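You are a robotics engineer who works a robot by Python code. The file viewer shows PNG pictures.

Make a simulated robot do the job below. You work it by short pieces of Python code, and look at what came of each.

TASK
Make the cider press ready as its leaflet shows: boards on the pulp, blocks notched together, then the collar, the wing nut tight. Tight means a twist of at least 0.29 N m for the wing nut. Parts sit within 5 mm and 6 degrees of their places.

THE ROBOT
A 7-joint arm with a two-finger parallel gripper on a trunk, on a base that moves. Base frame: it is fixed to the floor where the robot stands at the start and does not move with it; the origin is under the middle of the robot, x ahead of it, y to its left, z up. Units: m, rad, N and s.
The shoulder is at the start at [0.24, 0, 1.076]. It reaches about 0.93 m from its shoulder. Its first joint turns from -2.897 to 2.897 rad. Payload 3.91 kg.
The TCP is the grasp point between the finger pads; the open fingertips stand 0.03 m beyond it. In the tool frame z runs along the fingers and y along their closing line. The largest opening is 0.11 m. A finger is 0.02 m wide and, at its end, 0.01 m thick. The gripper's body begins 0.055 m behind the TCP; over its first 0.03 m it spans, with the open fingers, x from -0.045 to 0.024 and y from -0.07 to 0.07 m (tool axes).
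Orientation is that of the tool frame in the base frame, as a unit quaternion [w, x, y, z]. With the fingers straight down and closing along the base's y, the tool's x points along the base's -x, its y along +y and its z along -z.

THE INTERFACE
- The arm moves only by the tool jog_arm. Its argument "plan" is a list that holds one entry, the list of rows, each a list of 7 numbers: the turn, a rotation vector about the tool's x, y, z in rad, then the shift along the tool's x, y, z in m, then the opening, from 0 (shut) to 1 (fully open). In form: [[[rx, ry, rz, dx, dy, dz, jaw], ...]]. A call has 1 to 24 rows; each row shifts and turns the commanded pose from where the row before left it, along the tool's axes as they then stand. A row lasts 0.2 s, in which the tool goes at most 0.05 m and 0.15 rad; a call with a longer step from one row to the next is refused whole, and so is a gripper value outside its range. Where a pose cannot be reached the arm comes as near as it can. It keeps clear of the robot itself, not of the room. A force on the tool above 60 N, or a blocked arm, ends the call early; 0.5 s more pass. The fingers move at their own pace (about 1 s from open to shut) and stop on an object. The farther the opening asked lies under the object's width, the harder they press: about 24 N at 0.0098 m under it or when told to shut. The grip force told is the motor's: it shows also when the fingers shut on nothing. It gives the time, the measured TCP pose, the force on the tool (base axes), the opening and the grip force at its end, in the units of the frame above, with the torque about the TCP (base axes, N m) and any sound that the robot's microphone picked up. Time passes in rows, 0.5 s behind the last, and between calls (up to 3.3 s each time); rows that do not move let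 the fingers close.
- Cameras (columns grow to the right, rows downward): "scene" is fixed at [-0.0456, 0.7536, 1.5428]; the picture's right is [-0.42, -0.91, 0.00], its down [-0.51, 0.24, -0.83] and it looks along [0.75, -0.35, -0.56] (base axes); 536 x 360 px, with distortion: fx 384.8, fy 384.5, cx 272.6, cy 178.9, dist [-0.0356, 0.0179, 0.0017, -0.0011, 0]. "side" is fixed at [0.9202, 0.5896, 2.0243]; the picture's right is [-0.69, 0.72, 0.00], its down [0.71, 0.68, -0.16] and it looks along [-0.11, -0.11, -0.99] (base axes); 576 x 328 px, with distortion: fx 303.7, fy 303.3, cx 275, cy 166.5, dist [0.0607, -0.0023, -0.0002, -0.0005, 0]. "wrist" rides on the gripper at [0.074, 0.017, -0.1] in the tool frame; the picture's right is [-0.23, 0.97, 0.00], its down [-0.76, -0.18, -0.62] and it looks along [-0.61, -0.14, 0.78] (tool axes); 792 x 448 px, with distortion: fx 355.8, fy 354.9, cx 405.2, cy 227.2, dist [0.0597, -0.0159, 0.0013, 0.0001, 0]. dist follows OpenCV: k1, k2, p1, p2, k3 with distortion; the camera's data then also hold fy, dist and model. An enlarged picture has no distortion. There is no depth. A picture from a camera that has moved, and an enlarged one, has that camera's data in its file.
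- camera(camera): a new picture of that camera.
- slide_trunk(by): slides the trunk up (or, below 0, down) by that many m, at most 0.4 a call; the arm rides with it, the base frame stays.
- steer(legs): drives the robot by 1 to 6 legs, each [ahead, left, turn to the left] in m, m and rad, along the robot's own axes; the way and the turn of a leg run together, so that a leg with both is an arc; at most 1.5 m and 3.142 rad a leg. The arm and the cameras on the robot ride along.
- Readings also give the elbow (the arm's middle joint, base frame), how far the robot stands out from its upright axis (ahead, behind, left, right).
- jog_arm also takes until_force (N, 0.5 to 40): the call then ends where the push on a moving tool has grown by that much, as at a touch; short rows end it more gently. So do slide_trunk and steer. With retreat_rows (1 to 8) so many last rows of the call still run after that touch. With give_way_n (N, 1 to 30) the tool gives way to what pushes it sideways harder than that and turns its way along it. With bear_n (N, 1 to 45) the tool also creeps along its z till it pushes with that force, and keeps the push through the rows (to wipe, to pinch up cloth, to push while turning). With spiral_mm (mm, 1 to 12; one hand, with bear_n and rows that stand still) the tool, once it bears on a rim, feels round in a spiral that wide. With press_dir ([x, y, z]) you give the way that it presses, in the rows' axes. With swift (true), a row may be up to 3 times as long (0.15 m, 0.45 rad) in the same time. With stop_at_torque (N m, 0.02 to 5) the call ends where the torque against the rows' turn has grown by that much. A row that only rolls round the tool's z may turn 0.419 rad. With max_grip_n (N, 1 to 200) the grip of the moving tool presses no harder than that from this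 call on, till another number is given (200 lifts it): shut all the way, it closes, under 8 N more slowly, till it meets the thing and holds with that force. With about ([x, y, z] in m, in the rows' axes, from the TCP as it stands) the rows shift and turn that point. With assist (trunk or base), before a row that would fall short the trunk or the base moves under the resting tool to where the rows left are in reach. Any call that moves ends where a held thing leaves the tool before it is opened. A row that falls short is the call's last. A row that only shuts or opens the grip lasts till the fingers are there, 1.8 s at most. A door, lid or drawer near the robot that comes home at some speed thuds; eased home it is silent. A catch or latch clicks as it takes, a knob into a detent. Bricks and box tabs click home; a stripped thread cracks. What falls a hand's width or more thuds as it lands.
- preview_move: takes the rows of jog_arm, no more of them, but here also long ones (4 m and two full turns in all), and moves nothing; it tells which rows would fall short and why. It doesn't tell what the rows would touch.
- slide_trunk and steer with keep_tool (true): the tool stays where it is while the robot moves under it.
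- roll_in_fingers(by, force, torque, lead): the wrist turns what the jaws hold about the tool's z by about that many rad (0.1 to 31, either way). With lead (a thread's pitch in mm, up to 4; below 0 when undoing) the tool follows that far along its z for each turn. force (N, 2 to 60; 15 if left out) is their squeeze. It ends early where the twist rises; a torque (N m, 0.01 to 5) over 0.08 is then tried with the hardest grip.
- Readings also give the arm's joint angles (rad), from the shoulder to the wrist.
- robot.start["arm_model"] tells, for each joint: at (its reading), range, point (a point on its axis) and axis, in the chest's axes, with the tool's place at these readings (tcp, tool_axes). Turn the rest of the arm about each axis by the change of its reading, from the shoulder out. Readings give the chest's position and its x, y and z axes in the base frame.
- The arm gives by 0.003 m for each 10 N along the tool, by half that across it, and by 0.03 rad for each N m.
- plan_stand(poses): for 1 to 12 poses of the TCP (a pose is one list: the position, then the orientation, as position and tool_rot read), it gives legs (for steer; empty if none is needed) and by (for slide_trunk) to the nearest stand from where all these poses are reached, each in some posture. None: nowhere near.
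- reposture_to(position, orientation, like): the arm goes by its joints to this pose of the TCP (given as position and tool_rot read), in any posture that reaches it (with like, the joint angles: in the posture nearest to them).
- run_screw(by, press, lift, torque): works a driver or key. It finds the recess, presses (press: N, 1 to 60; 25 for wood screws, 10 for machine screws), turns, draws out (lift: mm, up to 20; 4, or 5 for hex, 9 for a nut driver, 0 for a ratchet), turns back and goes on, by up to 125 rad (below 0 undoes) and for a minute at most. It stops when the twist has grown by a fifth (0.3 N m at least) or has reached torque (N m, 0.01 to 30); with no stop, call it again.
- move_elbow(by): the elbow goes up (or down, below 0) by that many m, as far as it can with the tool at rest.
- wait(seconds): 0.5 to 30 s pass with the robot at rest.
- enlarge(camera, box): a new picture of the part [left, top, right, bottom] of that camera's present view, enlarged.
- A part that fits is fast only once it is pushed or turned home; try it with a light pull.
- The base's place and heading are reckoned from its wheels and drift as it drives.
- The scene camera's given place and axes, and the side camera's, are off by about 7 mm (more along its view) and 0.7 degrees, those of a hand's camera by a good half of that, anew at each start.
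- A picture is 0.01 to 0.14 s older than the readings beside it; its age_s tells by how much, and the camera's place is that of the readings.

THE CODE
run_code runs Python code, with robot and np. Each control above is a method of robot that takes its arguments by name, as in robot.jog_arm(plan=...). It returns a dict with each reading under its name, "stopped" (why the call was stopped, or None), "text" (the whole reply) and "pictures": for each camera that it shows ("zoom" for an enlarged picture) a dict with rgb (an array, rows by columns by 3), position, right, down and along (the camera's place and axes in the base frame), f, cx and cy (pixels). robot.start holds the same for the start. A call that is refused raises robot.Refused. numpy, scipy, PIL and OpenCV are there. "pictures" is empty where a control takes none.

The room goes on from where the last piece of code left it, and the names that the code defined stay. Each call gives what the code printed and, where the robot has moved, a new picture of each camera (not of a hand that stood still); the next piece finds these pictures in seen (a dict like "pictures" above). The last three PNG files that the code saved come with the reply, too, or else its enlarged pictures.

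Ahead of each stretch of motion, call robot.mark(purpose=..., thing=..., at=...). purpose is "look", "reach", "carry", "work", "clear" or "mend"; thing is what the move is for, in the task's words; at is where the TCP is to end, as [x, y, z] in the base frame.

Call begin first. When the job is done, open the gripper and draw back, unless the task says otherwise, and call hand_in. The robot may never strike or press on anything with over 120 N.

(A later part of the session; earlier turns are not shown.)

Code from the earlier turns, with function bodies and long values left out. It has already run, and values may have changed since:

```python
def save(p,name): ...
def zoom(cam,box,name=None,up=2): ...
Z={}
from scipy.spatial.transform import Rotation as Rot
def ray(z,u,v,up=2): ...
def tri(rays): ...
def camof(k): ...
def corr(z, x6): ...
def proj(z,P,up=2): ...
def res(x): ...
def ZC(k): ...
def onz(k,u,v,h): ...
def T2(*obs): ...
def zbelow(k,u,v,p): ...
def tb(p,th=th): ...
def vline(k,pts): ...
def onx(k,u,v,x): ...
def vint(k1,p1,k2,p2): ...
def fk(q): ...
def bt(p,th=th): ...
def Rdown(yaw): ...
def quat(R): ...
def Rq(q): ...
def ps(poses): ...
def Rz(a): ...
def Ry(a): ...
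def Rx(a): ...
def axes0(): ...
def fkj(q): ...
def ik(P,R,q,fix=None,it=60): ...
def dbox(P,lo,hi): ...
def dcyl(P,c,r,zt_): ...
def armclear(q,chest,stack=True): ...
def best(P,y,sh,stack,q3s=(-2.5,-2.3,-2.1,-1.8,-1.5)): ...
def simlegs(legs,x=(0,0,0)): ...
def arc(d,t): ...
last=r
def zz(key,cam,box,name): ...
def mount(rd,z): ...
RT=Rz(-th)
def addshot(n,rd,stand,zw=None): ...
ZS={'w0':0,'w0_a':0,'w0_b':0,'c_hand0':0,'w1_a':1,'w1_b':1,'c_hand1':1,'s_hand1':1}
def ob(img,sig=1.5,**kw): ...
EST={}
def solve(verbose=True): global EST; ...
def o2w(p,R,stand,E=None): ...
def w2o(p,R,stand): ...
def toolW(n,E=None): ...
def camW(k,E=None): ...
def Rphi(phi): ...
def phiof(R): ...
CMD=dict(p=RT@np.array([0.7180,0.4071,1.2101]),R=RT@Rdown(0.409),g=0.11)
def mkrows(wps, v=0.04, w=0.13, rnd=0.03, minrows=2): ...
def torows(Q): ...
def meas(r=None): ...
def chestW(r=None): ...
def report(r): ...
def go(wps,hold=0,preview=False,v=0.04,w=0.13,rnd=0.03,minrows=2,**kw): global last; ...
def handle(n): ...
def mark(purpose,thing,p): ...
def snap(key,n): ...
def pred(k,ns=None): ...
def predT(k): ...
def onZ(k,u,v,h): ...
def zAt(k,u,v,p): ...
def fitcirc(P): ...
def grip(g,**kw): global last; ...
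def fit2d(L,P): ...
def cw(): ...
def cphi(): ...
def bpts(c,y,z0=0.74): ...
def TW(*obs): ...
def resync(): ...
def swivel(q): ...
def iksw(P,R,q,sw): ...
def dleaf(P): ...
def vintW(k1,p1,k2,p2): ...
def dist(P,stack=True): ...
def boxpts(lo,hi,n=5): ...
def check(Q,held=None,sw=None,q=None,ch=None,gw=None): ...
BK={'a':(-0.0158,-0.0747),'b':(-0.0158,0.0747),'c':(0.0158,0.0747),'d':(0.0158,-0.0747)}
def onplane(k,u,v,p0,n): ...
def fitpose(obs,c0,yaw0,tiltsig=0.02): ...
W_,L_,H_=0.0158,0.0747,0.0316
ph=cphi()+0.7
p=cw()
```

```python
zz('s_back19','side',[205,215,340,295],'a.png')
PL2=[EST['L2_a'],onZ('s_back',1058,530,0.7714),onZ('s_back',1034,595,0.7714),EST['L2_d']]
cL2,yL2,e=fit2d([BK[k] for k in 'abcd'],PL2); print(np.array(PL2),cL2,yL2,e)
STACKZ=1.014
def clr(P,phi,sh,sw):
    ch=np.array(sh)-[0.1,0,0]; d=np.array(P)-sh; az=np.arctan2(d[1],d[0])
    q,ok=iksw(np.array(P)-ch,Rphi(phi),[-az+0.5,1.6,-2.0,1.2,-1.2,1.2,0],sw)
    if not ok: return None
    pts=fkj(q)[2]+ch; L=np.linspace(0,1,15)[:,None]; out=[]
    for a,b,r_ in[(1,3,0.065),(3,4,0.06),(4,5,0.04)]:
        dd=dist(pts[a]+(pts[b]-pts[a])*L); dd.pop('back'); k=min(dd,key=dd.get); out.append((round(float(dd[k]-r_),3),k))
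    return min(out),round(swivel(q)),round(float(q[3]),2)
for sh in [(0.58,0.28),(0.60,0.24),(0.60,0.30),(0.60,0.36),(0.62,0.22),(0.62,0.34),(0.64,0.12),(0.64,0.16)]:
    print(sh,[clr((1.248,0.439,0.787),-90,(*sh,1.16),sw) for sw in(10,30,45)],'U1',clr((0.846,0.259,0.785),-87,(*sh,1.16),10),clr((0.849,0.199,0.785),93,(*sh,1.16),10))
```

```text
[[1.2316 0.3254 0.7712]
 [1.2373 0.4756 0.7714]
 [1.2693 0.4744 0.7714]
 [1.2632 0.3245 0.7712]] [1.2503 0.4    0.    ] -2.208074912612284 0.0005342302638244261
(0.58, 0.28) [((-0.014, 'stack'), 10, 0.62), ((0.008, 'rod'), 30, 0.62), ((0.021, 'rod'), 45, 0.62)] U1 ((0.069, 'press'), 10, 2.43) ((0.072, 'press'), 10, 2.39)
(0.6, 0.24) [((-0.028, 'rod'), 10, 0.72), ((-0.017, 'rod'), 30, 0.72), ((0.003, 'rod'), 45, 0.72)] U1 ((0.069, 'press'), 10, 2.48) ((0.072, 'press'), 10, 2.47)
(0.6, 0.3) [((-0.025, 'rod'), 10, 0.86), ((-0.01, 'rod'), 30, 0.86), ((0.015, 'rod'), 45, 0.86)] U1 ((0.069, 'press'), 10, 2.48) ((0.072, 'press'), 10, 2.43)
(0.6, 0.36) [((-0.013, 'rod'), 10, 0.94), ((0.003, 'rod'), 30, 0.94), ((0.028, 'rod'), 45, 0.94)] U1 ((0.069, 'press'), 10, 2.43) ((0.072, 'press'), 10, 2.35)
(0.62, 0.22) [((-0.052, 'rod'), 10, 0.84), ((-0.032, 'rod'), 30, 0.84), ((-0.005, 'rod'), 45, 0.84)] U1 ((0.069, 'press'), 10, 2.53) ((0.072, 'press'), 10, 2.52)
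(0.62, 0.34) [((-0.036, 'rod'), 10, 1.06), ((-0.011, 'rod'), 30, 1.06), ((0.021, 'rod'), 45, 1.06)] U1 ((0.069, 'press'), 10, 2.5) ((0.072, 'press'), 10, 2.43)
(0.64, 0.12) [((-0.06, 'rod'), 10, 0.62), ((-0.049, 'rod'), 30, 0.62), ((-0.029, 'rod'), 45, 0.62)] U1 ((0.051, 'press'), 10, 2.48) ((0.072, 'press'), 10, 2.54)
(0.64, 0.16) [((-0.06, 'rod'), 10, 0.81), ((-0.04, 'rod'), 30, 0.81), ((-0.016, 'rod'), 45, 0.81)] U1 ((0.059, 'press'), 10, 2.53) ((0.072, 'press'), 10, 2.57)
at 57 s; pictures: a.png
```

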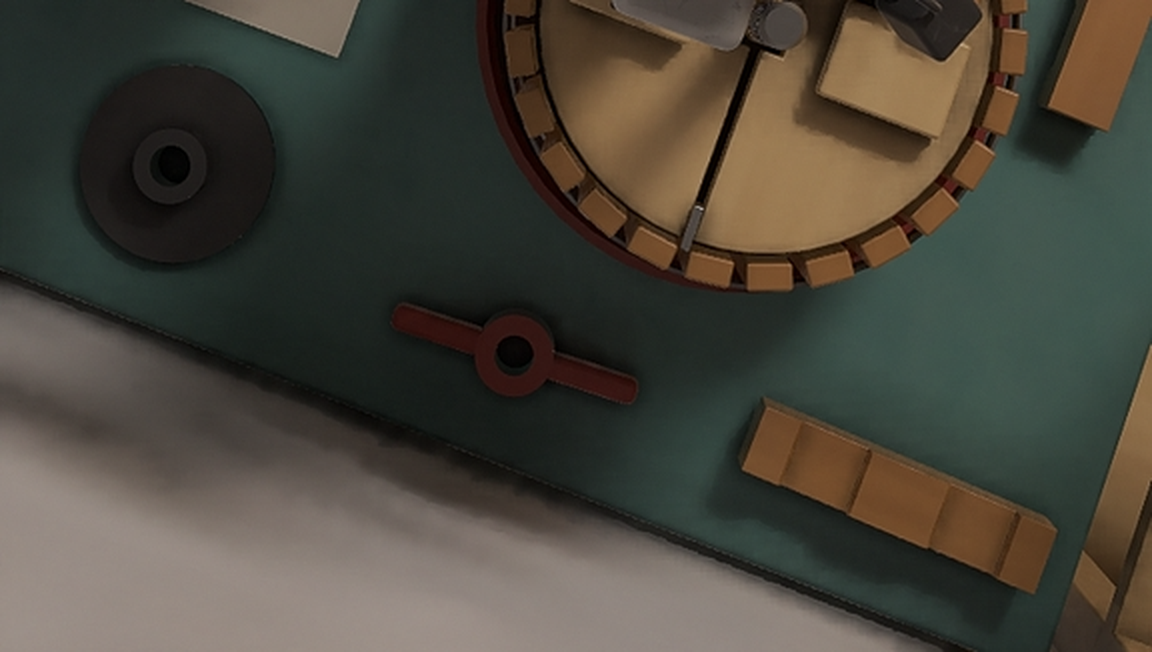

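```python
for sh in [(0.57,0.34),(0.57,0.38),(0.57,0.42),(0.58,0.34),(0.58,0.38),(0.58,0.42),(0.59,0.42)]:
    print(sh,[clr((1.252,0.439,0.787),-92,(*sh,1.16),sw) for sw in(15,30,45)],'U1',clr((0.846,0.259,0.785),-87,(*sh,1.16),15),clr((0.95,0.427,0.785),0,(*sh,1.16),15))
print(chestW(),last['robot x, y, heading'],swivel(last['joint angles']))
```

```text
(0.57, 0.34) [((-0.009, 'stack'), 15, 0.59), ((0.009, 'stack'), 30, 0.59), ((0.025, 'stack'), 45, 0.59)] U1 ((0.069, 'press'), 15, 2.38) ((0.023, 'press'), 15, 2.08)
(0.57, 0.38) [((-0.006, 'stack'), 15, 0.65), ((0.013, 'stack'), 30, 0.65), ((0.031, 'stack'), 45, 0.65)] U1 ((0.069, 'press'), 15, 2.34) ((0.029, 'press'), 15, 2.1)
(0.57, 0.42) [((-0.003, 'stack'), 15, 0.68), ((0.017, 'stack'), 30, 0.68), ((0.037, 'stack'), 45, 0.68)] U1 ((0.069, 'press'), 15, 2.29) ((0.036, 'press'), 15, 2.11)
(0.58, 0.34) [((-0.005, 'stack'), 15, 0.71), ((0.014, 'stack'), 30, 0.71), ((0.032, 'stack'), 45, 0.71)] U1 ((0.069, 'press'), 15, 2.4) ((0.021, 'press'), 15, 2.11)
(0.58, 0.38) [((-0.004, 'stack'), 15, 0.76), ((0.017, 'stack'), 30, 0.76), ((0.037, 'stack'), 45, 0.76)] U1 ((0.069, 'press'), 15, 2.36) ((0.028, 'press'), 15, 2.13)
(0.58, 0.42) [((-0.003, 'stack'), 15, 0.78), ((0.019, 'stack'), 30, 0.78), ((0.041, 'stack'), 45, 0.78)] U1 ((0.069, 'press'), 15, 2.31) ((0.035, 'press'), 15, 2.14)
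(0.59, 0.42) [((-0.002, 'stack'), 15, 0.87), ((0.023, 'stack'), 30, 0.87), ((0.045, 'stack'), 45, 0.87)] U1 ((0.069, 'press'), 15, 2.34) ((0.034, 'press'), 15, 2.17)
(array([0.4225, 0.1623, 1.1626]), array([[ 1.   ,  0.004,  0.   ],
       [-0.004,  1.   ,  0.   ],
       [ 0.   ,  0.   ,  1.   ]])) [0.1976, 0.2629, 0.41] 11.800110329071359
at 57 s; pictures: none, as the robot has not moved
```

```python
QH=np.array([[1.33,1.742,-0.873,2.173,-0.986,2.009,-2.101],[1.59,1.468,-1.817,2.278,-1.806,1.452,-2.564],[1.574,1.401,-1.957,2.227,-1.967,1.391,-2.55],[1.607,1.435,-1.89,2.135,-1.861,1.381,-2.691],[1.599,1.407,-1.944,2.1,-1.909,1.342,-2.697],[0.735,1.939,-1.464,1.504,-1.213,1.691,-0.756],[0.756,1.822,-1.571,1.614,-1.325,1.557,-0.712],[0.752,1.778,-1.618,1.628,-1.367,1.513,-0.703],[1.648,1.595,-1.934,1.576,-1.548,1.213,0.099],[1.632,1.545,-1.976,1.534,-1.585,1.171,0.091],[0.48,1.941,-1.494,1.415,-1.21,1.702,-0.595],[0.496,1.822,-1.595,1.515,-1.314,1.564,-0.552],[0.501,1.78,-1.637,1.543,-1.358,1.515,-0.539],[1.157,1.618,-2.08,2.498,-1.967,1.232,-0.18],[1.138,1.557,-2.18,2.428,-2.07,1.194,-0.187],[0.801,1.848,-1.553,1.758,-1.297,1.534,-0.614],[0.803,1.819,-1.59,1.778,-1.335,1.503,-0.621]])
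for a,b in zip(QH[:-1],QH[1:]):
    pa,Ra=fkj(a)[:2]; pb,Rb_=fkj(b)[:2]; q=a.copy(); rv=Rot.from_matrix(Rb_@Ra.T).as_rotvec()
    for t in np.linspace(0,1,30): q,ok=ik(pa+(pb-pa)*t,Rot.from_rotvec(rv*t).as_matrix()@Ra,q)
    print(round(swivel(a),1),'->',round(swivel(b),1),'minnorm',round(swivel(q),1))
```

```text
-10.8 -> 0.5 minnorm -15.5
0.5 -> 0.8 minnorm 0.9
0.8 -> 1.9 minnorm 2.0
1.9 -> 2.3 minnorm 1.9
2.3 -> 10.6 minnorm -1.4
10.6 -> 10.5 minnorm 10.6
10.5 -> 10.5 minnorm 10.5
10.5 -> 16.0 minnorm 16.3
16.0 -> 16.1 minnorm 16.0
16.1 -> 11.0 minnorm 10.5
11.0 -> 11.0 minnorm 11.0
11.0 -> 11.1 minnorm 11.1
11.1 -> 12.8 minnorm 15.3
12.8 -> 12.8 minnorm 12.7
12.8 -> 11.7 minnorm 11.5
11.7 -> 11.8 minnorm 11.8
at 57 s; pictures: none, as the robot has not moved
```

```python
p=cw()
mark('clear','first lower block',(p[0],p[1],1.14))
grip(0.044)
go([((p[0],p[1],1.07),cphi(),0.044),((p[0],p[1],1.14),cphi(),0.052)],v=0.03,rnd=0.003)
zz('s_p20','side',[250,178,346,256],'a.png')
zz('c_p20','scene',[115,130,220,215],'b.png')
snap('w20',20); addshot(20,last,1,Z['w20'])
```

```text
t 58.1 p [1.0241 0.2089 1.0296] cmd [1.0259 0.2087 1.0288] phi 90.62 z [ 0.0039 -0.0022 -1.    ] 
  F [-0.3696 -0.6028  0.2   ] T [-0.004  -0.0092 -0.04  ] grip 0.0441 0.0 
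  q [0.803, 1.819, -1.59, 1.778, -1.335, 1.503, -0.621] elbow [ 0.7896 -0.0621  1.2474] chest z 1.1626 stopped None ['mean force: [0.03, 0.03, 0.17]', "joints allow a turn about the tool's z of: [3.665, -2.269]"]
t 59.8 p [1.0243 0.207  1.1417] cmd [1.0259 0.2087 1.14  ] phi 90.62 z [ 0.0011  0.0055 -1.    ] 
  F [ 0.0124 -0.2233  0.7   ] T [-0.004  -0.0092  0.02  ] grip 0.0512 0.2 
  q [0.803, 1.948, -1.431, 1.665, -1.18, 1.662, -0.677] elbow [ 0.7822 -0.0496  1.2981] chest z 1.1626 stopped None ["joints allow a turn about the tool's z of: [3.665, -2.269]"]
at 60 s; pictures: scene, wrist, side, a.png, b.png
```

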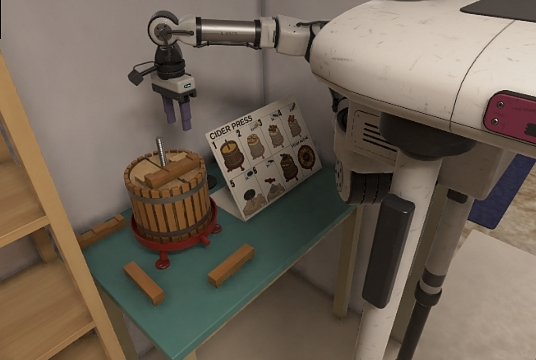

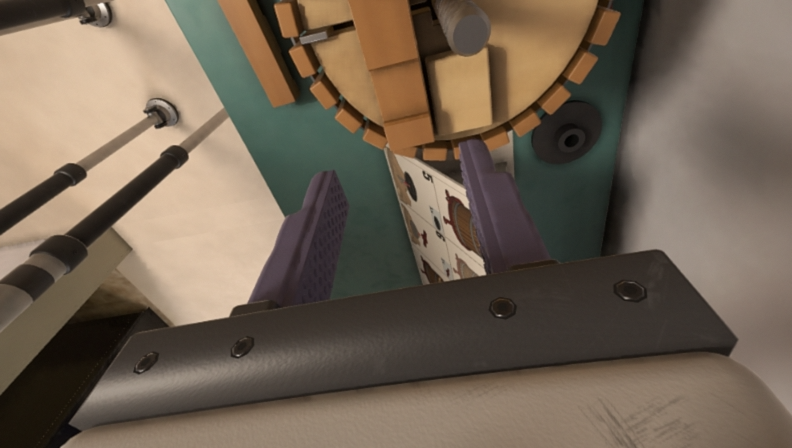

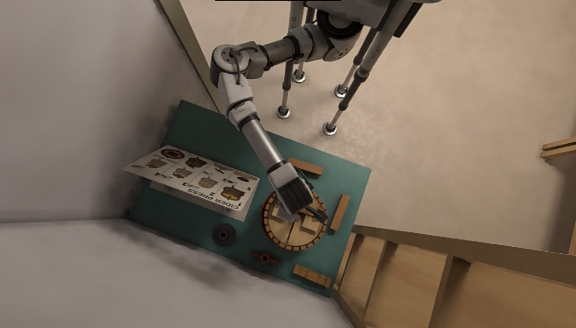

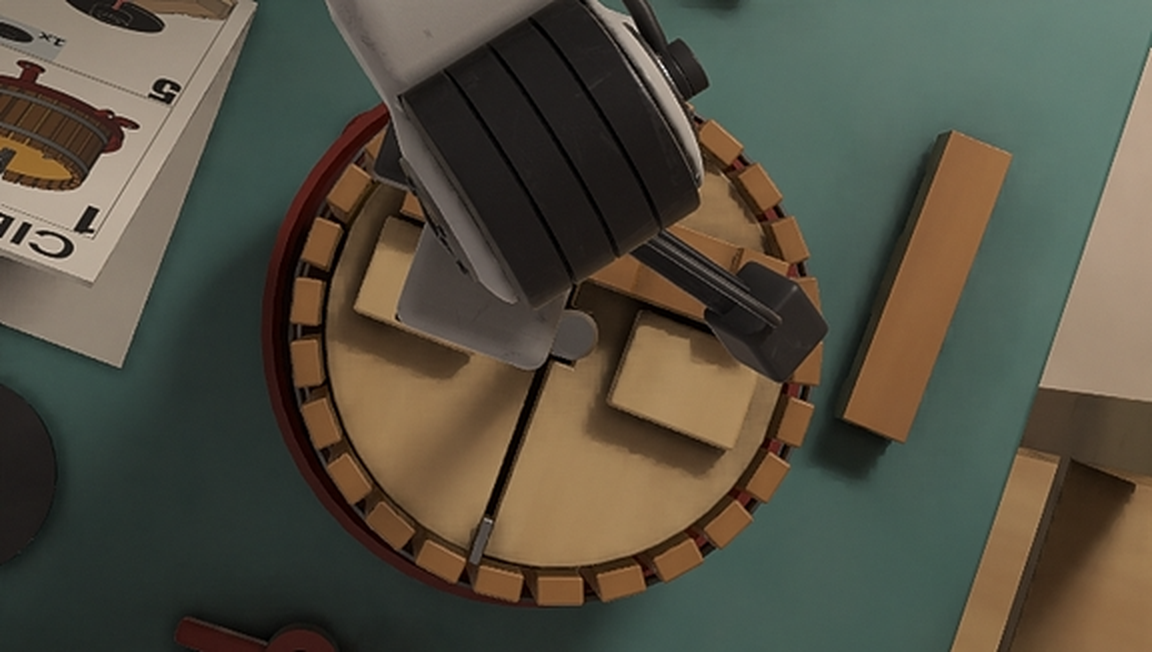

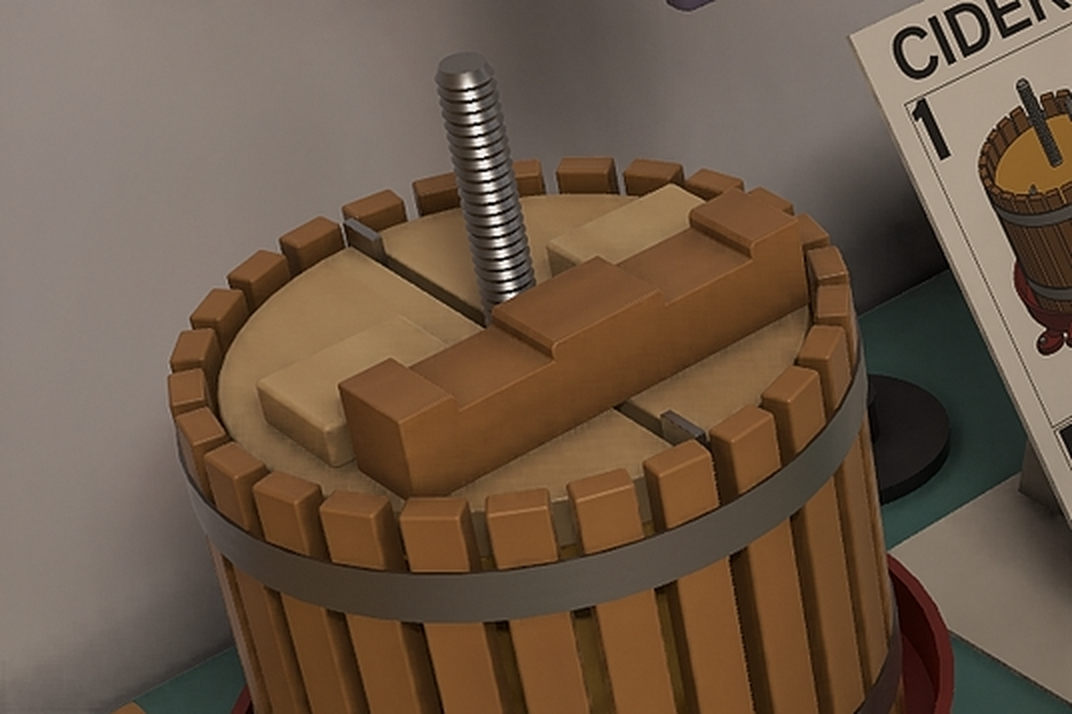

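```python
zz('w20_a','wrist',[260,0,640,190],'a.png'); ZS['w20_a']=20; print(pred('w20_a',['rod','rib1','P2_h1','P2_h2','P2_h3','P2_h4','U1_a','U1_d']))
mark('reach','second lower block',cw())
last=robot.steer(legs=[[0.062,0.225,0]],keep_tool=True); STAND=2; EST['st',2]=EST['st',1].copy(); report(last); print(last['robot x, y, heading'],swivel(last['joint angles']))
zz('w21_a','wrist',[260,0,640,190],'b.png'); ZS['w21_a']=21; addshot(21,last,2,Z['w21_a']); print(pred('w21_a',['rod','rib1','P2_h1','P2_h2','P2_h3','P2_h4','U1_a','U1_d']))
```

```text
{'rod': (441, 67), 'rib1': (141, 70), 'P2_h1': (347, 126), 'P2_h2': (474, 97), 'P2_h3': (487, 257), 'P2_h4': (375, 281), 'U1_a': (29, 223), 'U1_d': (74, 209)}
t 65.0 p [1.0229 0.2063 1.1416] cmd [1.0259 0.2087 1.14  ] phi 90.62 z [ 0.0011  0.0055 -1.    ] 
  F [0.7368 0.4441 0.8   ] T [ 0.0092 -0.004   0.02  ] grip 0.0512 0.0 
  q [1.325, 1.864, -1.328, 1.777, -1.227, 1.735, -1.068] elbow [0.7037 0.0617 1.2747] chest z 1.1636 stopped None []
[0.1618, 0.4943, 0.407] 4.870637940368045
{'rod': (448, 60), 'rib1': (144, 65), 'P2_h1': (351, 121), 'P2_h2': (479, 92), 'P2_h3': (491, 253), 'P2_h4': (378, 278), 'U1_a': (30, 220), 'U1_d': (75, 206)}
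at 65 s; pictures: scene, wrist, side, a.png, b.png
```

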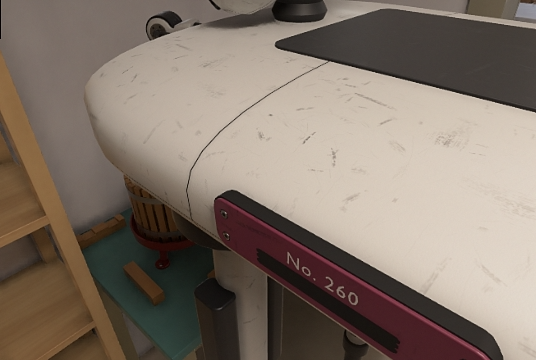

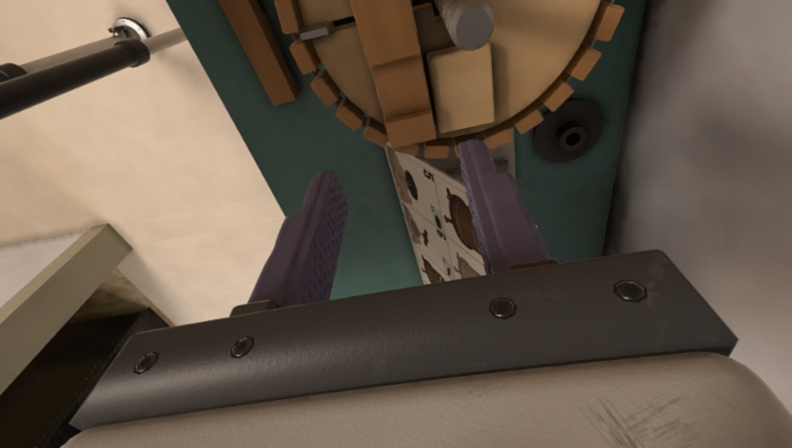

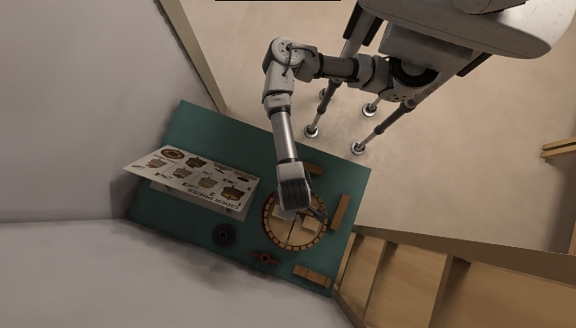

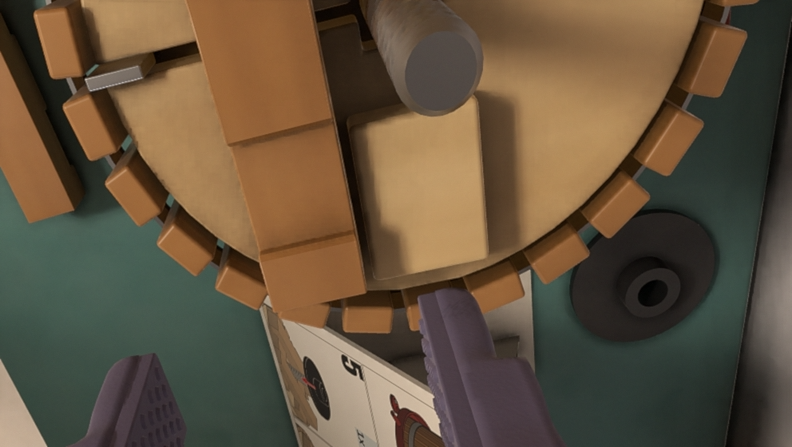

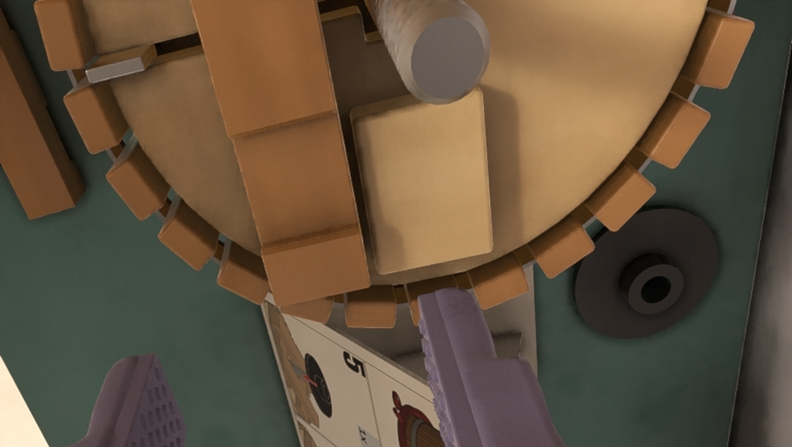

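```python
ob('w20_a',1.5,rod=(441,70),rib1=(141,71),P2_h1=(346,127),P2_h3=(488,259),P2_h4=(374,282),U1_a=(28,224),U1_d=(75,209),COL=(652,293),Q1_a=(274,313),Q1_d=(367,293))
ob('w21_a',1.5,rod=(447,57),rib1=(142,63),P2_h1=(350,119),P2_h3=(493,253),P2_h4=(378,276),U1_a=(28,220),U1_d=(75,206),COL=(655,289),Q1_a=(277,307),Q1_d=(371,287))
ob('s_back',1.5,COL=(170,166)); ob('c_p20',1.5,Q1_a=(802,217),Q1_d=(738,188))
s,idx=solve(False); print(EST['st',1],EST['st',2],EST['rod'],EST['COL'],EST['Q1_a'],EST['Q1_d'])
cQ1,yQ1=fitpose([('c_p20',(-W_,L_,H_),(396,422)),('c_p20',(W_,L_,H_),(338,384)),('c_p20',(-W_,-L_,H_),(802,217)),('w20_a',(-W_,-L_,H_),(274,313)),('w20_a',(W_,-L_,H_),(367,293)),('w20_a',(-W_,-0.0195,H_),(228,146)),('w20_a',(W_,-0.0195,H_),(333,119))],(1.025,0.25,0.98),0,0.005)
PL2=[EST['L2_a'],onZ('s_back',1058,530,0.7714),onZ('s_back',1034,595,0.7714),EST['L2_d']]
cL2,yL2,e=fit2d([BK[k] for k in 'abcd'],PL2); gp=cL2+Rz(np.radians(yL2))@[0,0.040,0]; gp[2]=0.787; ph=-90+yL2; print(gp,ph)
cp,cR=chestW(); print(cp)
def ikW(P,phi,sw,q=None): return iksw(cR.T@(np.array(P)-cp),cR.T@Rphi(phi),q if q is not None else [0.2,1.6,-2.2,0.9,-0.9,1.2,2.0],sw)
def checkq(qs,gw=0.052,held=None,show=False):
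    worst={}
    for i,q in enumerate(qs):
        P,R,pts,J=fkj(q); P=cR@P+cp; R=cR@R; pts=pts@cR.T+cp; L=np.linspace(0,1,15)[:,None]; g=gw/2
        parts={'upper':(pts[1]+(pts[3]-pts[1])*L,0.065),'elb':(pts[3]+(pts[4]-pts[3])*L,0.06),'fore':(pts[4]+(pts[5]-pts[4])*L*0.85,0.04),'wrist':(pts[5]+(P-R[:,2]*0.1-pts[5])*L,0.042),
          'cam':(P+np.array([[0.08,0.018,-0.108],[0.088,0.02,-0.118]])@R.T,0.021),'body':(P+np.r_[boxpts([-0.024,-0.054,-0.1],[0.024,0.054,-0.055],7),boxpts([-0.045,-0.015,-0.1],[-0.024,0.015,-0.06],3)]@R.T,0),
          'fing':(P+np.r_[boxpts([-0.01,g,-0.055],[0.01,g+0.012,0.03],3),boxpts([-0.01,-g-0.012,-0.055],[0.01,-g,0.03],3)]@R.T,0)}
        if held is not None: parts['held']=(P+held@R.T,0)
        for n,(pp,r_) in parts.items():
            d=dist(pp); kk=min(d,key=d.get)
            if n not in worst or d[kk]-r_<worst[n][0]: worst[n]=(round(float(d[kk]-r_),3),kk,i)
        if show and i%4==0: print(P,round(phiof(R)),R[:,2])
    print(worst)
qa=np.array(last['joint angles'])
for P,phi in [((1.20,0.41,1.02),ph),((1.215,0.42,0.98),ph)]:
    qb,ok=ikW(P,phi,48); print(qb,ok); checkq([qa+(qb-qa)*t for t in np.linspace(0,1,21)],show=True)
for sw in (30,40,48):
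    qb,ok=ikW(gp,ph,sw); print(qb,ok); checkq([qb])
```

```text
[-0.0025 -0.003  -0.0039] [-0.0025 -0.0038 -0.0052] [1.063  0.2495 1.0829] [1.2276 0.0146 0.7656] [1.0085 0.174  1.0149] [1.0403 0.1741 1.0139]
centre [1.0241 0.2487 0.9827] yaw 0.07 tilt [-0.19  0.05] res px [ 3. -1.  1. -2. -2.  2. -0.  0. -0.  1. -0. -2.  1. -1.]
[1.2518 0.4405 0.787 ] -92.20647126778995
[0.4826 0.3853 1.1636]
[ 0.4383  2.1158 -2.2464  1.2729 -0.7962  1.2033  2.0912] True
[1.0216 0.2049 1.1422] 90 [ 0.0009  0.003  -1.    ]
[1.0627 0.2555 1.1019] 56 [-0.0747  0.0505 -0.9959]
[1.0972 0.3015 1.0662] 20 [-0.1201  0.0661 -0.9906]
[1.1294 0.3415 1.0383] -17 [-0.1257  0.0576 -0.9904]
[1.163  0.3767 1.0217] -55 [-0.0863  0.0327 -0.9957]
[1.2    0.41   1.0201] -92 [-0. -0. -1.]
{'upper': (0.212, 'shelf', 20), 'elb': (0.164, 'shelf', 20), 'fore': (0.094, 'shelf', 20), 'wrist': (0.057, 'rod', 8), 'cam': (0.071, 'back', 12), 'body': (0.036, 'rod', 10), 'fing': (0.0, 'stack', 11)}
[ 0.3764  2.0344 -2.2944  1.2019 -0.8155  1.1687  2.0895] True
[1.0216 0.2049 1.1422] 90 [ 0.0009  0.003  -1.    ]
[1.0675 0.2571 1.0947] 56 [-0.0775  0.0647 -0.9949]
[1.1055 0.3053 1.0509] 20 [-0.126   0.0868 -0.9882]
[1.14   0.3476 1.0143] -18 [-0.1331  0.0772 -0.9881]
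[1.1756 0.3847 0.989 ] -55 [-0.0921  0.0447 -0.9947]
[1.215  0.42   0.9801] -92 [-0. -0. -1.]
{'upper': (0.193, 'shelf', 20), 'elb': (0.142, 'rod', 17), 'fore': (0.084, 'shelf', 20), 'wrist': (0.049, 'rod', 7), 'cam': (0.061, 'back', 13), 'body': (0.033, 'rod', 8), 'fing': (0.0, 'stack', 9)}
[ 0.2456  1.5254 -2.1443  0.777  -1.1706  1.1454  2.0608] True
{'upper': (0.062, 'stack', 0), 'elb': (0.019, 'stack', 0), 'fore': (0.024, 'stack', 0), 'wrist': (0.02, 'back', 0), 'cam': (0.062, 'back', 0), 'body': (0.007, 'back', 0), 'fing': (0.024, 'back', 0)}
[ 0.2054  1.5778 -2.3051  0.777  -0.9938  1.087   2.0263] True
{'upper': (0.077, 'stack', 0), 'elb': (0.033, 'stack', 0), 'fore': (0.036, 'stack', 0), 'wrist': (0.02, 'back', 0), 'cam': (0.062, 'back', 0), 'body': (0.007, 'back', 0), 'fing': (0.024, 'back', 0)}
[ 0.1676  1.6147 -2.4354  0.7771 -0.8469  1.0449  1.9898] True
{'upper': (0.088, 'stack', 0), 'elb': (0.044, 'stack', 0), 'fore': (0.045, 'stack', 0), 'wrist': (0.02, 'back', 0), 'cam': (0.062, 'back', 0), 'body': (0.007, 'back', 0), 'fing': (0.024, 'back', 0)}
at 65 s; pictures: none, as the robot has not moved
```

```python
CMD['p']=RT@np.array(last['position'])+[0.0005,0.0005,-0.0008]; CMD['phi']=phiof(RT@Rq(last['tool_rot'])); CMD['R']=Rphi(CMD['phi'])
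wp=[((1.13,0.36,1.13),-15,0.052),((1.236,0.435,0.99),ph,0.052)]
Q=go(wp,preview=True,w=0.148); check(Q)
mark('reach','second lower block',gp)
go(wp,w=0.148); print(swivel(last['joint angles']))
snap('w22',22); addshot(22,last,2,Z['w22']); print(pred('w22',['L2_a','L2_d','U2_a','U2_b','U2_c','U2_d']))
```

```text
24 rows; every row is in reach
{'upper': (0.108, 'rod', 23), 'elb': (0.061, 'rod', 23), 'fore': (0.038, 'back', 23), 'wrist': (0.036, 'back', 23), 'cam': (0.074, 'back', 17), 'body': (0.023, 'back', 23), 'fing': (0.024, 'rod', 5)} 
end q [ 0.4501  1.6565 -1.6215  1.0654 -1.471   1.5677  2.2165]
t 70.0 p [1.2363 0.4346 0.991 ] cmd [1.236 0.435 0.99 ] phi -92.18 z [ 0.  0. -1.] 
  F [ 0.0645 -0.3547 -0.3   ] T [-0.0027 -0.0315 -0.04  ] grip 0.0512 0.1 
  q [0.426, 1.805, -1.876, 1.072, -1.218, 1.422, 2.185] elbow [0.9188 0.2702 1.234 ] chest z 1.1638 stopped None ["joints allow a turn about the tool's z of: [0.873, -5.236]"]
21.73282751078074
{}
at 70 s; pictures: scene, wrist, side
```

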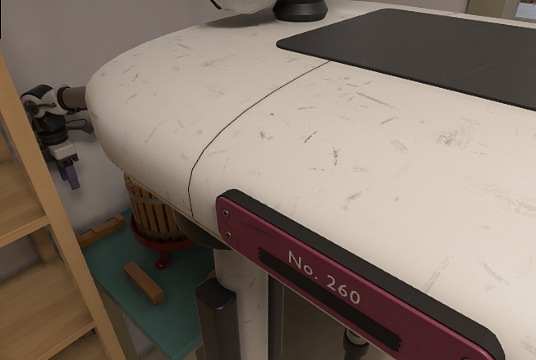

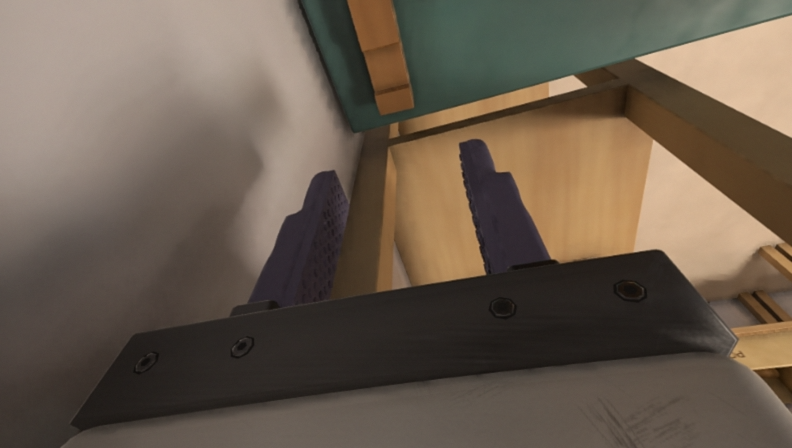

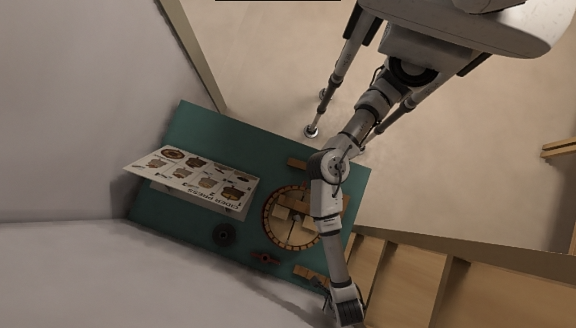

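```python
zz('w22_a','wrist',[300,0,500,140],'a.png'); ZS['w22_a']=22
print([proj(camW('w22_a'),p_,1)[0].round() for p_ in PL2[1:3]])
last=robot.move_elbow(by=0.05); report(last); print(swivel(last['joint angles']))
wp=[((1.245,gp[1],0.83),ph,0.052)]
Q=go(wp,preview=True,v=0.03); check(Q)
if swivel(last['joint angles'])>33:
    go(wp,v=0.03); print(swivel(last['joint angles']))
    zz('w23_a','wrist',[230,0,640,280],'b.png'); ZS['w23_a']=23; addshot(23,last,2,Z['w23_a']); print([proj(camW('w23_a'),p_,1)[0].round() for p_ in PL2[1:3]])
```

```text
[array([440., 343.]), array([330., 369.])]
t 71.1 p [1.2362 0.4347 0.991 ] cmd [1.236 0.435 0.99 ] phi -91.92 z [ 0.0044  0.0004 -1.    ] 
  F [-0.3845 -1.1411 -0.2   ] T [0.0251 0.0327 0.02  ] grip 0.0512 0.1 
  q [0.344, 1.963, -2.204, 1.075, -0.895, 1.264, 2.094] elbow [0.9162 0.2996 1.282 ] chest z 1.1631 stopped None []
41.77228807870958
8 rows; every row is in reach
{'upper': (0.102, 'rod', 7), 'elb': (0.047, 'rod', 7), 'fore': (0.029, 'back', 6), 'wrist': (0.027, 'back', 7), 'cam': (0.058, 'press', 4), 'body': (0.014, 'back', 6), 'fing': (0.031, 'back', 7)} 
end q [ 0.2485  1.6879 -2.3094  0.9104 -0.9709  1.0969  2.0708]
t 73.1 p [1.2439 0.4403 0.8297] cmd [1.245  0.4405 0.83  ] phi -92.08 z [ 0.0028 -0.0006 -1.    ] 
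  F [-0.0645  0.3547 -0.7   ] T [-0.0223 -0.0012 -0.01  ] grip 0.0512 0.1 
  q [0.293, 1.649, -2.183, 0.934, -1.112, 1.141, 2.115] elbow [0.9374 0.3071 1.1695] chest z 1.1612 stopped None ["joints allow a turn about the tool's z of: [0.873, -5.061]"]
33.8269675839667
[array([391., 319.]), array([301., 336.])]
at 73 s; pictures: scene, wrist, side, a.png, b.png
```

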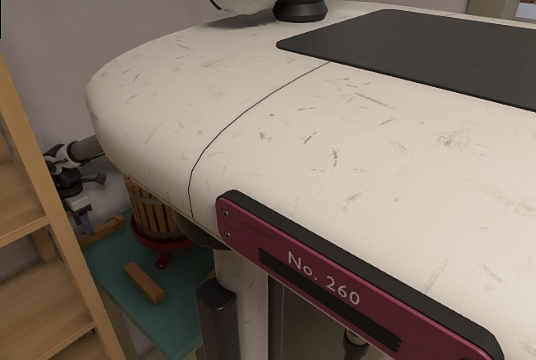

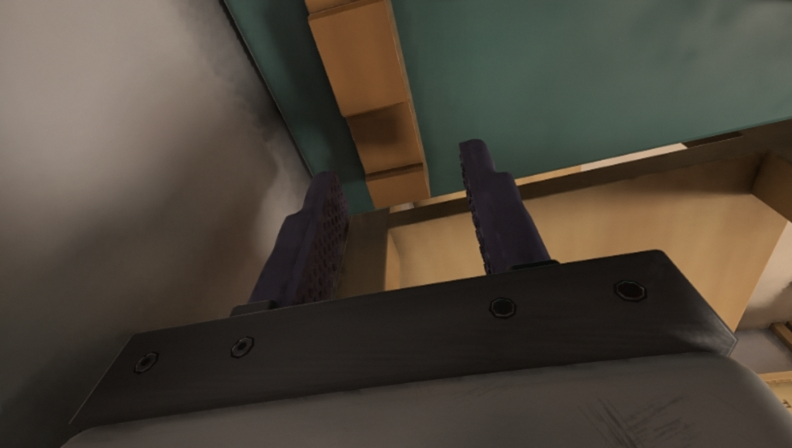

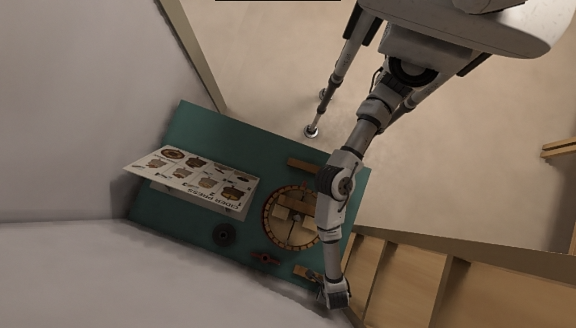

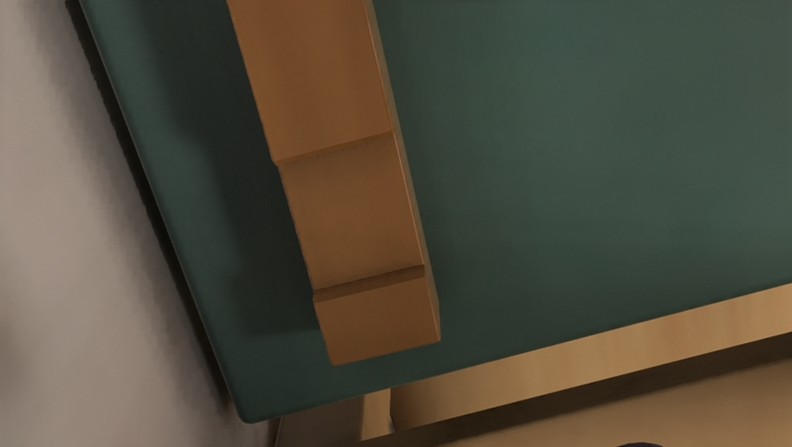

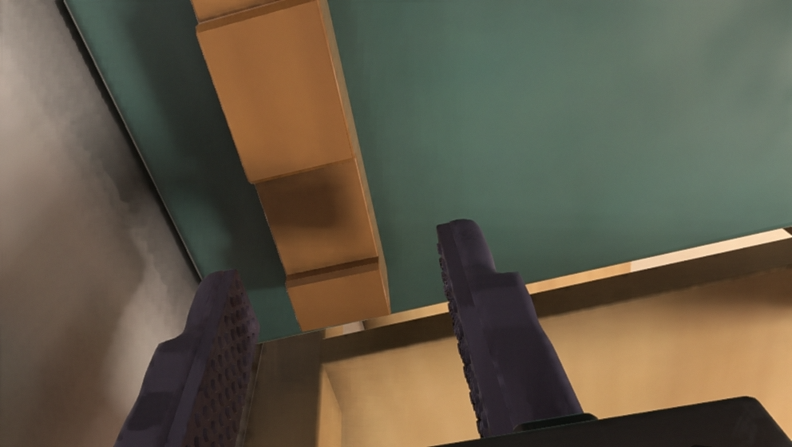

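```python
ob('w22_a',2,L2_b=(437,341),L2_c=(332,366)); ob('w23_a',2,L2_b=(390,315),L2_c=(302,332)); ob('s_back',2,L2_b=(1058,530),L2_c=(1034,595))
s,idx=solve(False); print(EST['st',2],EST['sh',23],EST['L2_b'],EST['L2_c'])
cL2,yL2=fitpose([('w23_a',(-W_,L_,H_),(390,315)),('w23_a',(W_,L_,H_),(302,332)),('w23_a',(W_,0.0195,H_),(248,183)),('w23_a',(-W_,0.0195,H_),(354,157)),('w23_a',(W_,-0.019,H_),(196,34)),('s_back',(-W_,-L_,H_),(765,403)),('s_back',(W_,-L_,H_),(742,469)),('c_bl3',(-W_,-L_,H_),(769,214))],(1.25,0.4,0.74),-2,0.001)
gp=cL2+Rz(np.radians(yL2))@[-0.0005,0.040,0]; gp[2]=0.7863; ph=-90+yL2; print(gp)
mark('reach','second lower block',gp)
go([((gp[0],gp[1],0.812),ph,0.052),(gp,ph,0.052)],v=0.008,rnd=0.003,until_force=6); print(swivel(last['joint angles']))
if not last['stopped'] and np.linalg.norm(last['contact_force'])<3 and np.linalg.norm(meas()[0]-gp)<0.003: grip(0)
zz('w24_a','wrist',[230,0,640,280],'b.png'); ZS['w24_a']=24; addshot(24,last,2,Z['w24_a'])
```

```text
[-0.0025 -0.0038 -0.0053] [-0.     -0.     -0.      0.0001 -0.     -0.    ] [1.2377 0.4769 0.7676] [1.2693 0.4758 0.7677]
centre [1.2502 0.3995 0.7393] yaw -2.07 tilt [-0. -0.] res px [ 0.  0. -1.  0.  0. -1. -0.  0.  1.  2. -0.  2. -2. -1.  2. -0.]
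[1.2512 0.4395 0.7863]
t 75.5 p [1.2494 0.4386 0.7869] cmd [1.2512 0.4395 0.7863] phi -91.93 z [ 0.0034  0.0021 -1.    ] 
  F [0.2233 0.0124 0.2   ] T [-0.0131 -0.0052 -0.03  ] grip 0.0512 0.0 
  q [0.246, 1.552, -2.196, 0.806, -1.122, 1.119, 2.063] elbow [0.9388 0.3258 1.1358] chest z 1.1612 stopped None ["joints allow a turn about the tool's z of: [1.047, -5.061]"]
33.219905828961934
t 76.7 p [1.2498 0.4382 0.787 ] cmd [1.2512 0.4395 0.7863] phi -91.93 z [ 0.0034  0.0021 -1.    ] 
  F [ 0.3275 -0.2505  0.7   ] T [-0.0566 -0.03    0.    ] grip 0.0313 24.3 
  q [0.246, 1.552, -2.196, 0.806, -1.124, 1.117, 2.061] elbow [0.9388 0.3258 1.1358] chest z 1.1612 stopped None ['mean force: [-0.17, 0.09, 0.1]', "joints allow a turn about the tool's z of: [1.047, -5.061]"]
at 77 s; pictures: scene, wrist, side, b.png
```

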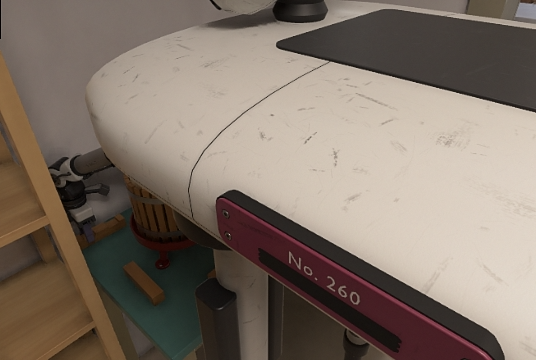

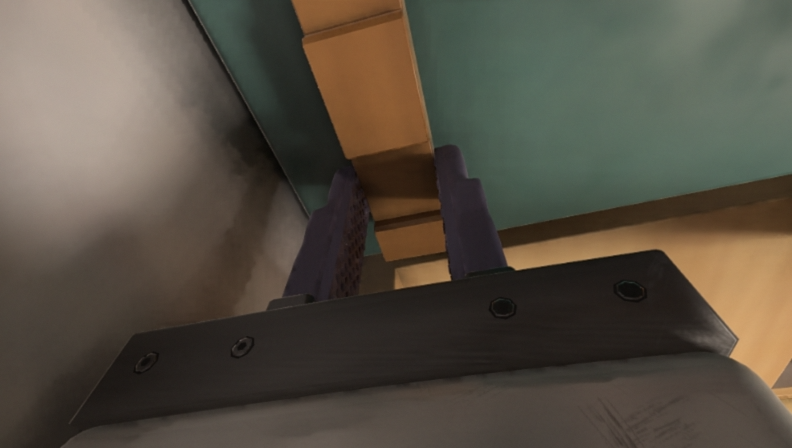

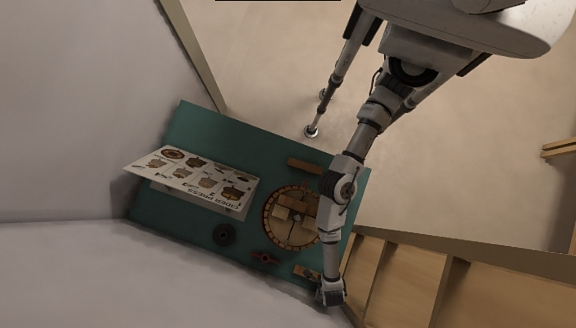

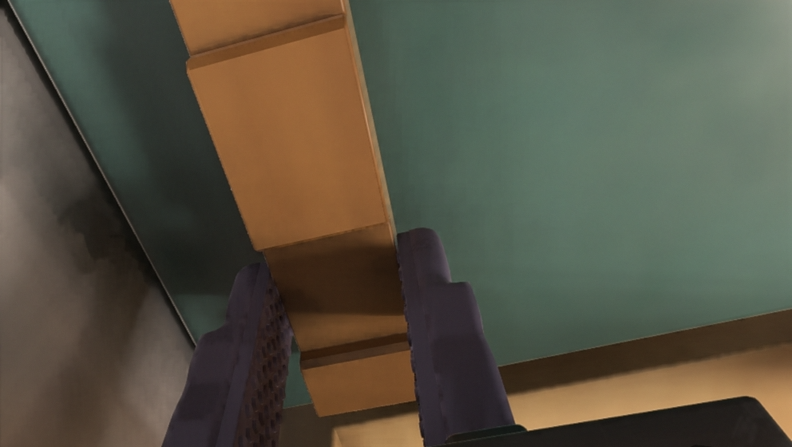

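```python
c_,y_=fitpose([('w24_a',(W_,L_,H_),(318,417)),('w24_a',(W_,0.0195,H_),(255,250)),('w24_a',(-W_,0.0195,H_),(386,222)),('w24_a',(W_,-0.019,H_),(187,71)),('w24_a',(-W_,-0.019,H_),(346,26))],(1.25,0.4,0.74),-2,0.001)
tp,tR=toolW(24); inh=tR.T@(c_-tp); dyaw=y_-phiof(tR); print(inh,dyaw)
ph=0.0-dyaw; tgt=np.array([1.1008,0.249,0.9825])-Rphi(ph)@inh; print(tgt,ph)
p=cw()
wp=[((p[0]-0.002,p[1],0.83),cphi(),0),((1.225,0.425,1.085),ph,0),((tgt[0]+0.012,tgt[1]+0.01,1.085),ph,0),((tgt[0],tgt[1],1.057),ph,0)]
Q=go(wp,preview=True,rnd=0.02)
held=inh+boxpts([-0.075,-0.016,-0.032],[0.075,0.016,0],9); STACKZ=0.998; check(Q,held); STACKZ=1.014
mark('carry','second lower block',tgt)
go(wp,rnd=0.02); print(swivel(last['joint angles']))
zz('w25_a','wrist',[150,0,640,280],'a.png'); ZS['w25_a']=25; addshot(25,last,2,Z['w25_a']); print(pred('w25_a',['rod','rib2','P1_h1','P1_h2','P1_h3','P1_h4']))
zz('s_p25','side',[250,178,346,256],'b.png')
```

```text
centre [1.2486 0.3982 0.7404] yaw -1.74 tilt [0. 0.] res px [-0. -0. -1. -1.  2. -2. -2.  1.  1.  1.]
[ 0.0402 -0.0001  0.0464] 90.22431973397424
[1.1009 0.2892 1.0289] -90.22431973397424
15 rows; every row is in reach
{'upper': (0.082, 'rod', 0), 'elb': (0.027, 'rod', 0), 'fore': (0.023, 'back', 0), 'wrist': (0.021, 'back', 0), 'cam': (0.06, 'press', 2), 'body': (0.009, 'back', 0), 'fing': (0.023, 'rod', 14), 'held': (0.013, 'stack', 14)} 
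end q [ 0.9887  2.1225 -1.8366  1.6634 -1.0229  1.296   2.0902]
t 80.1 p [1.0975 0.2899 1.056 ] cmd [1.1009 0.2892 1.057 ] phi -90.43 z [-0.0005  0.0044 -1.    ] 
  F [ 0.1811 -0.8409 -0.9   ] T [ 0.0315 -0.0027 -0.01  ] grip 0.0313 23.9 
  q [1.035, 1.916, -1.627, 1.679, -1.229, 1.478, 2.192] elbow [0.7926 0.1128 1.2799] chest z 1.1607 stopped None ["joints allow a turn about the tool's z of: [0.873, -5.236]"]
16.995938217391767
{'rod': (569, 191), 'rib2': (220, 122), 'P1_h1': (444, 179), 'P1_h2': (581, 148), 'P1_h3': (590, 299), 'P1_h4': (474, 321)}
at 80 s; pictures: scene, wrist, side, a.png, b.png
```

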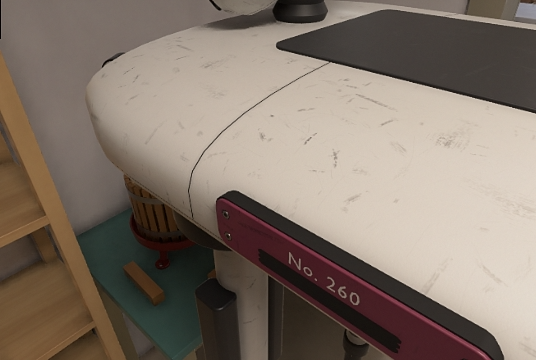

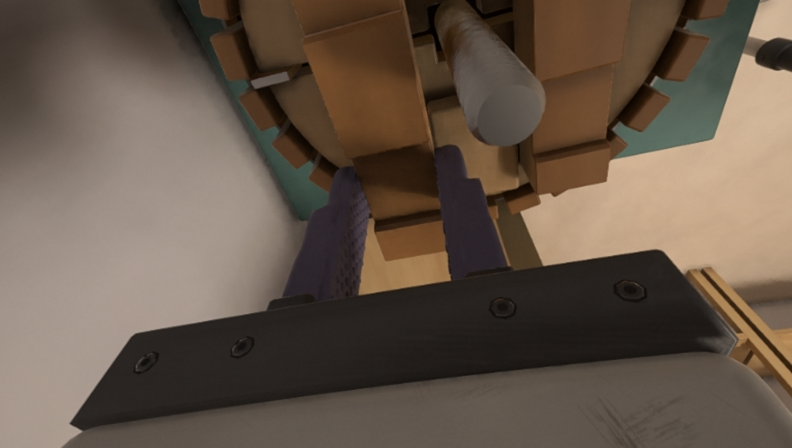

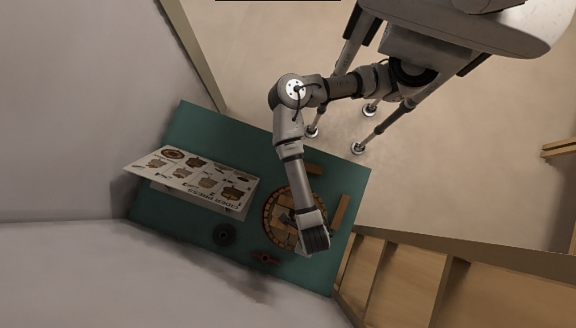

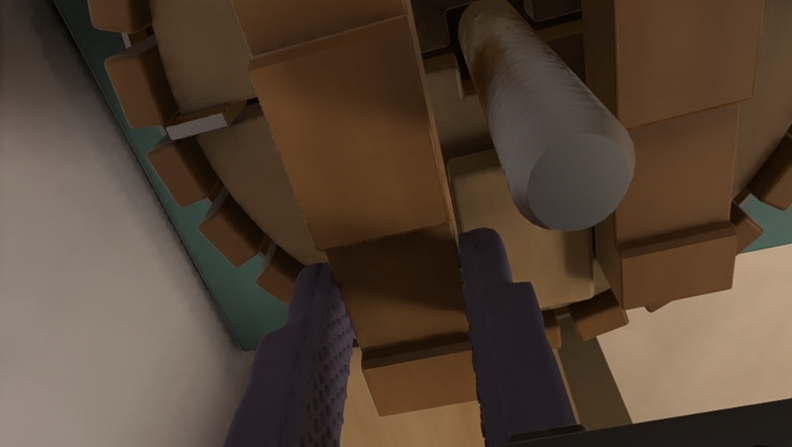

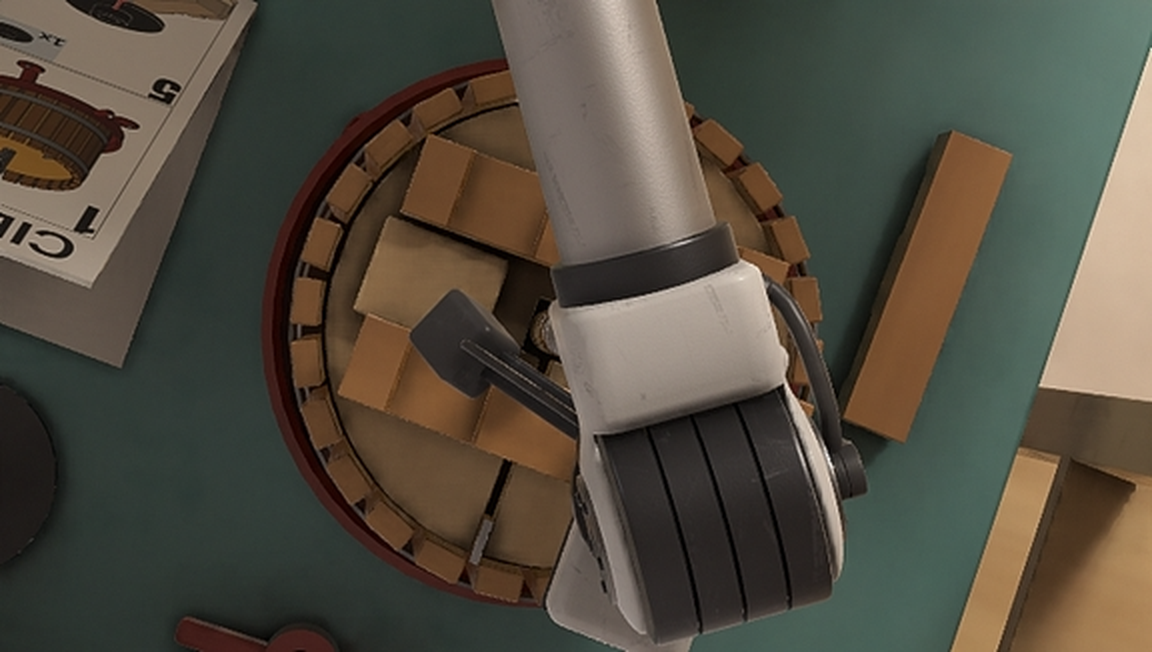

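```python
ob('w25_a',2,rod=(577,181),rib2=(224,119),P1_h1=(448,176),P1_h3=(595,298),Q1_c=(624,310),Q1_b=(731,289))
ob('c_p20',1.5,Q1_b=(396,422),Q1_c=(338,384)); ob('s_p25',1.5,Q1_a=(429,135),Q1_d=(401,211),Q1_b=(790,266))
s,idx=solve(False); print(EST['st',2],EST['sh',25],toolW(25)[0],phiof(toolW(25)[1]),EST['rod'],[EST['Q1_'+k] for k in 'abcd'])
cQ1,yQ1,e=fit2d([BK[k] for k in 'abcd'],[EST['Q1_'+k] for k in 'abcd']); print(cQ1,yQ1,e)
c_,y_=fitpose([('w25_a',(W_,L_,H_),(380,416)),('w25_a',(W_,0.0195,H_),(317,250)),('w25_a',(-W_,0.0195,H_),(448,222)),('w25_a',(W_,-0.019,H_),(249,71)),('s_p25',(-W_,-L_,H_),(368,314)),('s_p25',(W_,-L_,H_),(338,392))],(1.1,0.25,1.01),0,0.005)
print([EST[k].round(4) for k in('P2_h2','P2_h3','P1_h1','P1_h4')])
```

```text
[-0.002  -0.0036 -0.0056] [-0.0007 -0.     -0.0004  0.0008  0.0003  0.0001] [1.0989 0.2904 1.0561] -90.50291002904255 [1.063  0.2492 1.0828] [array([1.0087, 0.174 , 1.015 ]), array([1.0078, 0.3244, 1.0147]), array([1.0384, 0.3242, 1.0145]), array([1.0404, 0.174 , 1.014 ])]
[1.0238 0.2491 0.    ] 0.5145180238179464 0.0007882970291875768
centre [1.0986 0.2508 1.009 ] yaw -0.44 tilt [0.01 0.03] res px [-1.  0. -1. -0.  2. -2. -0.  2.  0. -1.  0.  0.]
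[array([1.0823, 0.2213, 0.9973]), array([1.0824, 0.1701, 0.9986]), array([1.0826, 0.2771, 0.9975]), array([1.0826, 0.3277, 0.9988])]
at 80 s; pictures: none, as the robot has not moved
```

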